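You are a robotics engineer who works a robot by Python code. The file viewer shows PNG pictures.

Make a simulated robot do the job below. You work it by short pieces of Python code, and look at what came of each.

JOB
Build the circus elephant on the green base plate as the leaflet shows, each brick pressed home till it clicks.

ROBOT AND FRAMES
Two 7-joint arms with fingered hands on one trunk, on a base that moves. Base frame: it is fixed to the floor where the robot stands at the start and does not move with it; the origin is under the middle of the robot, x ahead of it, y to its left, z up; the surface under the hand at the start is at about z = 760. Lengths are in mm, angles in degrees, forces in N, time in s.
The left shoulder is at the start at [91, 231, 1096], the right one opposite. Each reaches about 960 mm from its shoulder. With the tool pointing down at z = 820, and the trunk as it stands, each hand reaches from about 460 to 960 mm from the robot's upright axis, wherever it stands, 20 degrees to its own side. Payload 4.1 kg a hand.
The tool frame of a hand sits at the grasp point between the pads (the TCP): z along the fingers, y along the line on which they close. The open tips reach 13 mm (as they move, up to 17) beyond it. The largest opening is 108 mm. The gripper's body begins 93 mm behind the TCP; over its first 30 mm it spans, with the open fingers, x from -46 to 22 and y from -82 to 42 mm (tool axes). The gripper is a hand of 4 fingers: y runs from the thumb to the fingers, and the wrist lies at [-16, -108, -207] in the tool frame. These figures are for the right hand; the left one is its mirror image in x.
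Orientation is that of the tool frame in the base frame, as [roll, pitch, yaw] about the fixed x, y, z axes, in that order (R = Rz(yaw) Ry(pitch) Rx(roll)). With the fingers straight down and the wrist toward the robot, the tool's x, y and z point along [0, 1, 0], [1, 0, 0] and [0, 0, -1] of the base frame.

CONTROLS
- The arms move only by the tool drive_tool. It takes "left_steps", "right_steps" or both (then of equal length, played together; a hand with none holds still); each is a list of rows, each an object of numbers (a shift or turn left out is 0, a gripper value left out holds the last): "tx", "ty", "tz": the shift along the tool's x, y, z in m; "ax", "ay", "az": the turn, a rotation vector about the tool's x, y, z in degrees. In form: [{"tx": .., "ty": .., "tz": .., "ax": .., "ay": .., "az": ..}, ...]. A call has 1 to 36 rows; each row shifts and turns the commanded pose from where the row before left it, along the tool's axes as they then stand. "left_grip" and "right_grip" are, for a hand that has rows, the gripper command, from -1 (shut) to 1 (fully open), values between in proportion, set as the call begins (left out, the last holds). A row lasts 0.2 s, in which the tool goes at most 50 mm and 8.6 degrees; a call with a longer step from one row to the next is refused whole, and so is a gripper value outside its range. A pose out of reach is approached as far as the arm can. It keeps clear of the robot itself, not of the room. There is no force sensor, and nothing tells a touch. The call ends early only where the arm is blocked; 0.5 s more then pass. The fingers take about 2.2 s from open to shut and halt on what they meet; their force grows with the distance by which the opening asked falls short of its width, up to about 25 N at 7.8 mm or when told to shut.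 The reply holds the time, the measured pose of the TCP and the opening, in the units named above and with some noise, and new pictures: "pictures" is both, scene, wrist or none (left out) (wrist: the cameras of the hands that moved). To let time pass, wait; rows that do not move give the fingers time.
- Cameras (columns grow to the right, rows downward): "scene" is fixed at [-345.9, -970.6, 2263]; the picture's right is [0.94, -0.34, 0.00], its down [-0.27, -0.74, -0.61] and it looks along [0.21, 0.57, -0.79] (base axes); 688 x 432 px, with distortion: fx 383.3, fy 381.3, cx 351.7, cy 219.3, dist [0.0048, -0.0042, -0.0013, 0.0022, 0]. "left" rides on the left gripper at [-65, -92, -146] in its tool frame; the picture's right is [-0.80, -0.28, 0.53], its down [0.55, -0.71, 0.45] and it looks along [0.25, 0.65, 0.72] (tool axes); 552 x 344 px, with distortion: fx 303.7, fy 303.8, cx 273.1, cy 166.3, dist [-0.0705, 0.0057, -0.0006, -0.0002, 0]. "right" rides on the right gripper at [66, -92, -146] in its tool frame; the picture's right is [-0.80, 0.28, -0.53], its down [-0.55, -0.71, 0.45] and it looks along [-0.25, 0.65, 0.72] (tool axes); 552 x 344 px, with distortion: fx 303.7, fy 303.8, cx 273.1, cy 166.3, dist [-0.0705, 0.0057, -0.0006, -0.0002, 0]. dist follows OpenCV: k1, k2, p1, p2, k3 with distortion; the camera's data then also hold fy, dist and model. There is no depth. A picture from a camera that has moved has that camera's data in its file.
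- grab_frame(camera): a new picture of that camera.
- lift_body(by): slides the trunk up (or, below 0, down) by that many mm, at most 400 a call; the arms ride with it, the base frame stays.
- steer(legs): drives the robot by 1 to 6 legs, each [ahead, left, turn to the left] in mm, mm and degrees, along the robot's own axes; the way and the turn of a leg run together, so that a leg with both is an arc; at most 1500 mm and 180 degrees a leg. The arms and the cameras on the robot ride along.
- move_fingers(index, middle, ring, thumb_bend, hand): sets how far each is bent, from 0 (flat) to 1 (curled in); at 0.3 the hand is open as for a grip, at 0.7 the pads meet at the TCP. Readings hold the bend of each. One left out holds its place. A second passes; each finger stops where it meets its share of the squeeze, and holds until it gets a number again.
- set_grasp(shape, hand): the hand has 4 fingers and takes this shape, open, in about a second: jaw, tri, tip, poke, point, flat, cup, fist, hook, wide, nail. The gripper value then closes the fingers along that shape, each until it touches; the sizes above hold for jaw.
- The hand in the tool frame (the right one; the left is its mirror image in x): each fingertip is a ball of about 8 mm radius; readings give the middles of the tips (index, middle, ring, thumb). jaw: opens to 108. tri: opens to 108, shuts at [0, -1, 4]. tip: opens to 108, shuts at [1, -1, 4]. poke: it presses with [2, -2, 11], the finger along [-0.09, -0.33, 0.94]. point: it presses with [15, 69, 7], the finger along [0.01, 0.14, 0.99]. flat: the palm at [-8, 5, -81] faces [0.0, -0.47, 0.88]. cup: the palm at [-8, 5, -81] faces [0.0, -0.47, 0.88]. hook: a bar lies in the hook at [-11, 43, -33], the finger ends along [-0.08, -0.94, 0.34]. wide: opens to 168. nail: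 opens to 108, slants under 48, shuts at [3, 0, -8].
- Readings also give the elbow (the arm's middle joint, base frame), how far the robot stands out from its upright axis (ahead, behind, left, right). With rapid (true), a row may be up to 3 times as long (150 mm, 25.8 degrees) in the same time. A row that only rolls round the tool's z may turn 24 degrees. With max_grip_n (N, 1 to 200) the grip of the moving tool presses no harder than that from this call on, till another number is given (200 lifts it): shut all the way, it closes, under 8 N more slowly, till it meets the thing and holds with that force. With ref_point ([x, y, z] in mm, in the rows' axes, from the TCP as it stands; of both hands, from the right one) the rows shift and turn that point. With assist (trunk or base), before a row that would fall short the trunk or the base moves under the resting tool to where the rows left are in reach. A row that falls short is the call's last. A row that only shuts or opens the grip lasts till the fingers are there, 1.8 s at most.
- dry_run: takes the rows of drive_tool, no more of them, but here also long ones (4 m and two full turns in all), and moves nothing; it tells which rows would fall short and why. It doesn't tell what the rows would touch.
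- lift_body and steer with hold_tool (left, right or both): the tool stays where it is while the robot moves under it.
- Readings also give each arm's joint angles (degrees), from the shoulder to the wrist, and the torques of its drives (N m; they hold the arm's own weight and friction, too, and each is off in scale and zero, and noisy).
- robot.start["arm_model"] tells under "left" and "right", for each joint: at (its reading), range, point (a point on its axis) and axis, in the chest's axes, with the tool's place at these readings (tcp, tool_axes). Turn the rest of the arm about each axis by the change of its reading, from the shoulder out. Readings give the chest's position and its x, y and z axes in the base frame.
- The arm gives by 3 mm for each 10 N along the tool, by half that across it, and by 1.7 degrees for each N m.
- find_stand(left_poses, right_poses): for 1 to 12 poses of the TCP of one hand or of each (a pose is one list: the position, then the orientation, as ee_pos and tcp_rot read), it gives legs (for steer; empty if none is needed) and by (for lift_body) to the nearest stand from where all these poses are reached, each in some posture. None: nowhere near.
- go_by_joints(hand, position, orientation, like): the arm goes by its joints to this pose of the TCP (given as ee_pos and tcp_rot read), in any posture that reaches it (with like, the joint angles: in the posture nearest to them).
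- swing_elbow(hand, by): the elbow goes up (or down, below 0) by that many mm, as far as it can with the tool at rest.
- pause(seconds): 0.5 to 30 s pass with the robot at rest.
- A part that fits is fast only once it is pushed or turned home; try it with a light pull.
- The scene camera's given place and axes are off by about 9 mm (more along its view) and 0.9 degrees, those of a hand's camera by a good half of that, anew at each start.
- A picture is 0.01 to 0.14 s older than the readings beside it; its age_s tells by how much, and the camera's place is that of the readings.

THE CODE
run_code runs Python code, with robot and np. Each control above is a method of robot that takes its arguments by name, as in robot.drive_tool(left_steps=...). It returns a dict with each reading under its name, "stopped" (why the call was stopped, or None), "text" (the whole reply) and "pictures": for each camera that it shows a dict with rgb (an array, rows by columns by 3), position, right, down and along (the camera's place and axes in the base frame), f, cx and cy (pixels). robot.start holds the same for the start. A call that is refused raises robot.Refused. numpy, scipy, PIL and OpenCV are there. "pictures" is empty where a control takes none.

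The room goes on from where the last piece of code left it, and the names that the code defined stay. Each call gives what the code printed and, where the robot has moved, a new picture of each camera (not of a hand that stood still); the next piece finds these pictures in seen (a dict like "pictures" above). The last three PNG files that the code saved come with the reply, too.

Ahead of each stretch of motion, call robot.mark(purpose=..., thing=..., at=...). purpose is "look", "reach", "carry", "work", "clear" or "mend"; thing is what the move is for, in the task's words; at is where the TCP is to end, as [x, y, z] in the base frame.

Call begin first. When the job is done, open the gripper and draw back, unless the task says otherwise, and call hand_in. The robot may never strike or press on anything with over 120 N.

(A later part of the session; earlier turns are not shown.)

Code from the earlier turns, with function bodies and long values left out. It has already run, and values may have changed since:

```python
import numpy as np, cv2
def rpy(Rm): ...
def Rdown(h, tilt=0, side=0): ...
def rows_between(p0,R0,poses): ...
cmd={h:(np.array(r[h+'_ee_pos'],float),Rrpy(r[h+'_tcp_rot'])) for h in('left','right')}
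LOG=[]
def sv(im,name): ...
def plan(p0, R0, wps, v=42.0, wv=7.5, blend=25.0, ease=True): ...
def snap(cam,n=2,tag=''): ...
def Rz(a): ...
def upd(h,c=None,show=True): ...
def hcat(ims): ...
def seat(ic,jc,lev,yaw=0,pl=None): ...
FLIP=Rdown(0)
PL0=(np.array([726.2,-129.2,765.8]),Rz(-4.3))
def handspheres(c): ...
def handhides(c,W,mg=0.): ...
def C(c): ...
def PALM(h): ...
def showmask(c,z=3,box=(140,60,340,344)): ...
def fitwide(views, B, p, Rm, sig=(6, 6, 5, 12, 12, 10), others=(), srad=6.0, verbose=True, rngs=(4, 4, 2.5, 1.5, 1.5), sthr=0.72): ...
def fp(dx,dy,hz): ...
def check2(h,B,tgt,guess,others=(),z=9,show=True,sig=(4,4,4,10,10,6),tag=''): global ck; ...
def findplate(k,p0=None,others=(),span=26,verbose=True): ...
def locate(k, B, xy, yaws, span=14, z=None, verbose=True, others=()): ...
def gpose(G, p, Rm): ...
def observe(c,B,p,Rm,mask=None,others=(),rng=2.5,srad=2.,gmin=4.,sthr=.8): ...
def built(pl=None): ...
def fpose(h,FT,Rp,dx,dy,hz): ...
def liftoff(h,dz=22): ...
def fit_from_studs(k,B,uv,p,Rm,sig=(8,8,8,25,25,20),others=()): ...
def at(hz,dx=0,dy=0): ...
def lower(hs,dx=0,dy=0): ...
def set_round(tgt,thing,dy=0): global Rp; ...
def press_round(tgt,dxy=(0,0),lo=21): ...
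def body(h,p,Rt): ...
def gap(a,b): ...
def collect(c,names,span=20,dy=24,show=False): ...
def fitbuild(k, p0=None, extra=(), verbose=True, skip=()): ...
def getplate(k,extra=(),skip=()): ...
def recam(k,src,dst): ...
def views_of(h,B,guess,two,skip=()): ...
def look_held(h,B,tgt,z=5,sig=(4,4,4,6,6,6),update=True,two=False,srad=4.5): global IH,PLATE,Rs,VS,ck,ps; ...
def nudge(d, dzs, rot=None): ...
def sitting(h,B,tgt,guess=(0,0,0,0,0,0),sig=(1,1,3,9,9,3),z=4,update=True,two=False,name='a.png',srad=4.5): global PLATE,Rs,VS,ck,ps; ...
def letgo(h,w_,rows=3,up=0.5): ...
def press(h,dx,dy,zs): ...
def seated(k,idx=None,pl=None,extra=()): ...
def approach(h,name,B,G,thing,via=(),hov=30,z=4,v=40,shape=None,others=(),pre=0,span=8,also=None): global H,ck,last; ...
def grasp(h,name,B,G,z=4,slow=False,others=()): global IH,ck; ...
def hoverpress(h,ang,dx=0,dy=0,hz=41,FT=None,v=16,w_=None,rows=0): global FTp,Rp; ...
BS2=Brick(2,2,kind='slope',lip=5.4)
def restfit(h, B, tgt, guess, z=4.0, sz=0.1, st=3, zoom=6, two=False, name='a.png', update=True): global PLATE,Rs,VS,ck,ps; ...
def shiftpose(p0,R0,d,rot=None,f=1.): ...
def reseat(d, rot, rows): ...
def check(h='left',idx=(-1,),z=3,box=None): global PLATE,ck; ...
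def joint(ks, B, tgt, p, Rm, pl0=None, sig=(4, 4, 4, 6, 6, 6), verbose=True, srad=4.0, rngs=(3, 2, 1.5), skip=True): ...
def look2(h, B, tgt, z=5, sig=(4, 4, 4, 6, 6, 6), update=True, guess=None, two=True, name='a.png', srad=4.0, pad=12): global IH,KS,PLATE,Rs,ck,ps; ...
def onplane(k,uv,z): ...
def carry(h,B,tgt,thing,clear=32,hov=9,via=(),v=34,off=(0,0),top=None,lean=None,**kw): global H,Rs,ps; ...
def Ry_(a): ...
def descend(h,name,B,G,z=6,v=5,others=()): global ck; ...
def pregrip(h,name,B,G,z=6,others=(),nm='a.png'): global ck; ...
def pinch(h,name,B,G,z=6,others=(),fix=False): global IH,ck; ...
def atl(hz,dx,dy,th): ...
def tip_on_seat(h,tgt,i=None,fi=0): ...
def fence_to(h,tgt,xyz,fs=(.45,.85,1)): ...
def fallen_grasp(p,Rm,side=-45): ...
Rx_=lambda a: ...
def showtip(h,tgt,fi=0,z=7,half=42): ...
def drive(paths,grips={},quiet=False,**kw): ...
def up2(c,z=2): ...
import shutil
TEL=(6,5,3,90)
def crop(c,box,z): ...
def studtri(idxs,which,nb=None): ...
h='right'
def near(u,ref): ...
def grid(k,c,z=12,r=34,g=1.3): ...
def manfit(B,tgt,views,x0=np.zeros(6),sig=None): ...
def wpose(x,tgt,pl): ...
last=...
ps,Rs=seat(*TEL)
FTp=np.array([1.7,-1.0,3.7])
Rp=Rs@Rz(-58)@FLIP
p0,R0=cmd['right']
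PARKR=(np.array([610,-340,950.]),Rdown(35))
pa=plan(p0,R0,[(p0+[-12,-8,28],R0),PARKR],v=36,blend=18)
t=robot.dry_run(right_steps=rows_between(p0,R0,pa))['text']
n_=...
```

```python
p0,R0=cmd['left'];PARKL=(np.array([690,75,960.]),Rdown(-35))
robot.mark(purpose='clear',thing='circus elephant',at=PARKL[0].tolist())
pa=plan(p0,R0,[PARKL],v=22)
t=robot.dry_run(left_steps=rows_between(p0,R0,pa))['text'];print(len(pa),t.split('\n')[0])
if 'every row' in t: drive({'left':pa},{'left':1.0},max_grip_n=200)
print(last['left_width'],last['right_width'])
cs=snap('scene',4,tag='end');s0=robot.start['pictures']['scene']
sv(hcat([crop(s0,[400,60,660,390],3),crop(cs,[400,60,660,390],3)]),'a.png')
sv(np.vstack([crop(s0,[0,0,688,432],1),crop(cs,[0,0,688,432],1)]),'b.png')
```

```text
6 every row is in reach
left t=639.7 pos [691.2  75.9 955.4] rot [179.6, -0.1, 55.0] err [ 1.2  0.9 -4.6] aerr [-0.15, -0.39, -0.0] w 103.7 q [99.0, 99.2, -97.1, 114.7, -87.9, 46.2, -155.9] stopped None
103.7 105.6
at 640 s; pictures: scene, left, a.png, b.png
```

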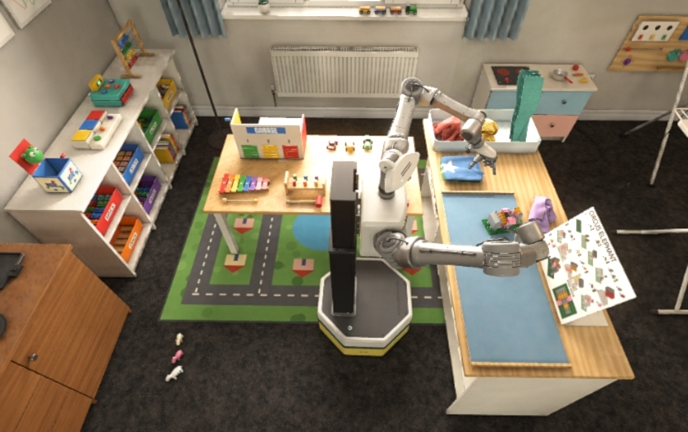

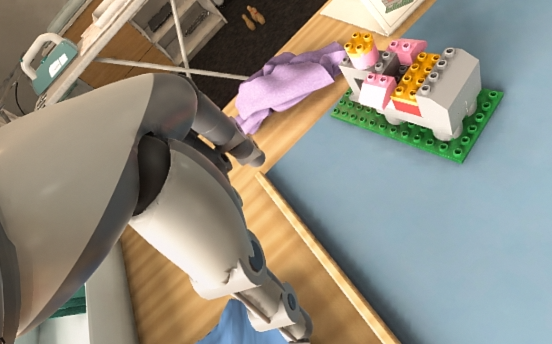

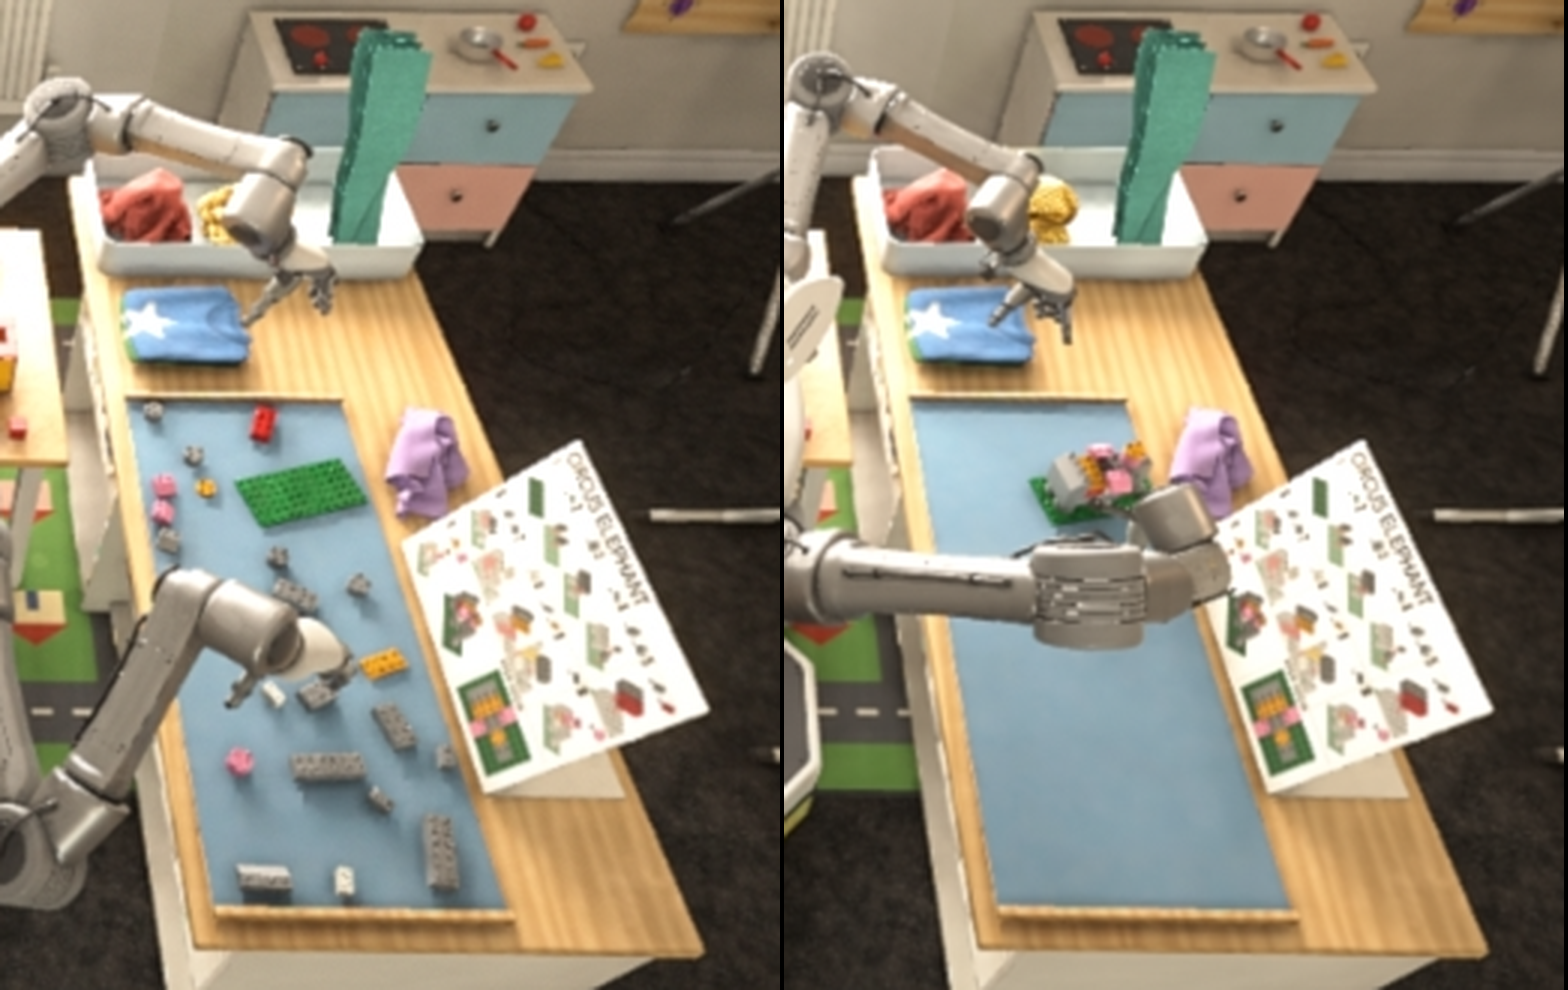

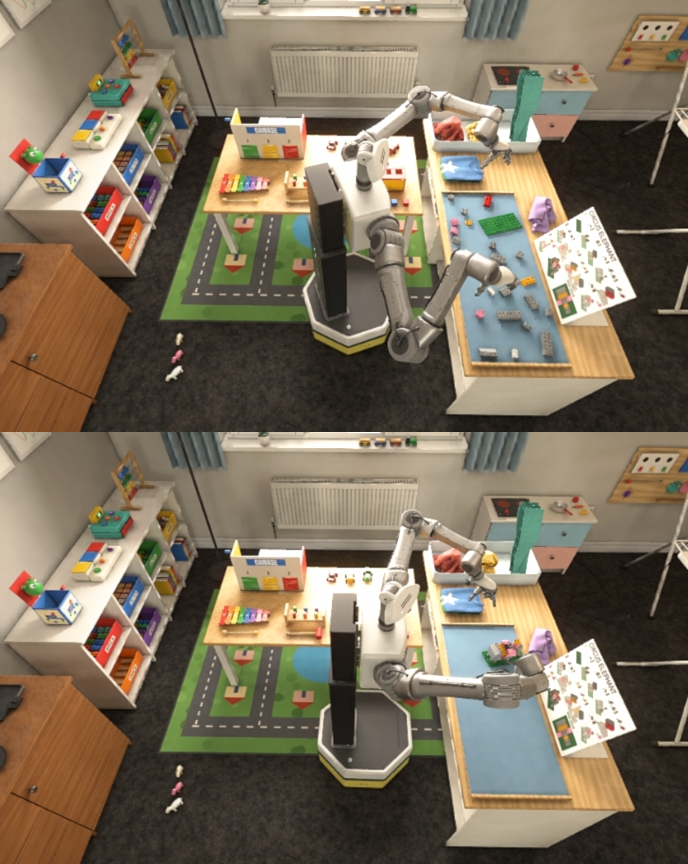

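Request:
hand_in()

```text
Handed in.
```

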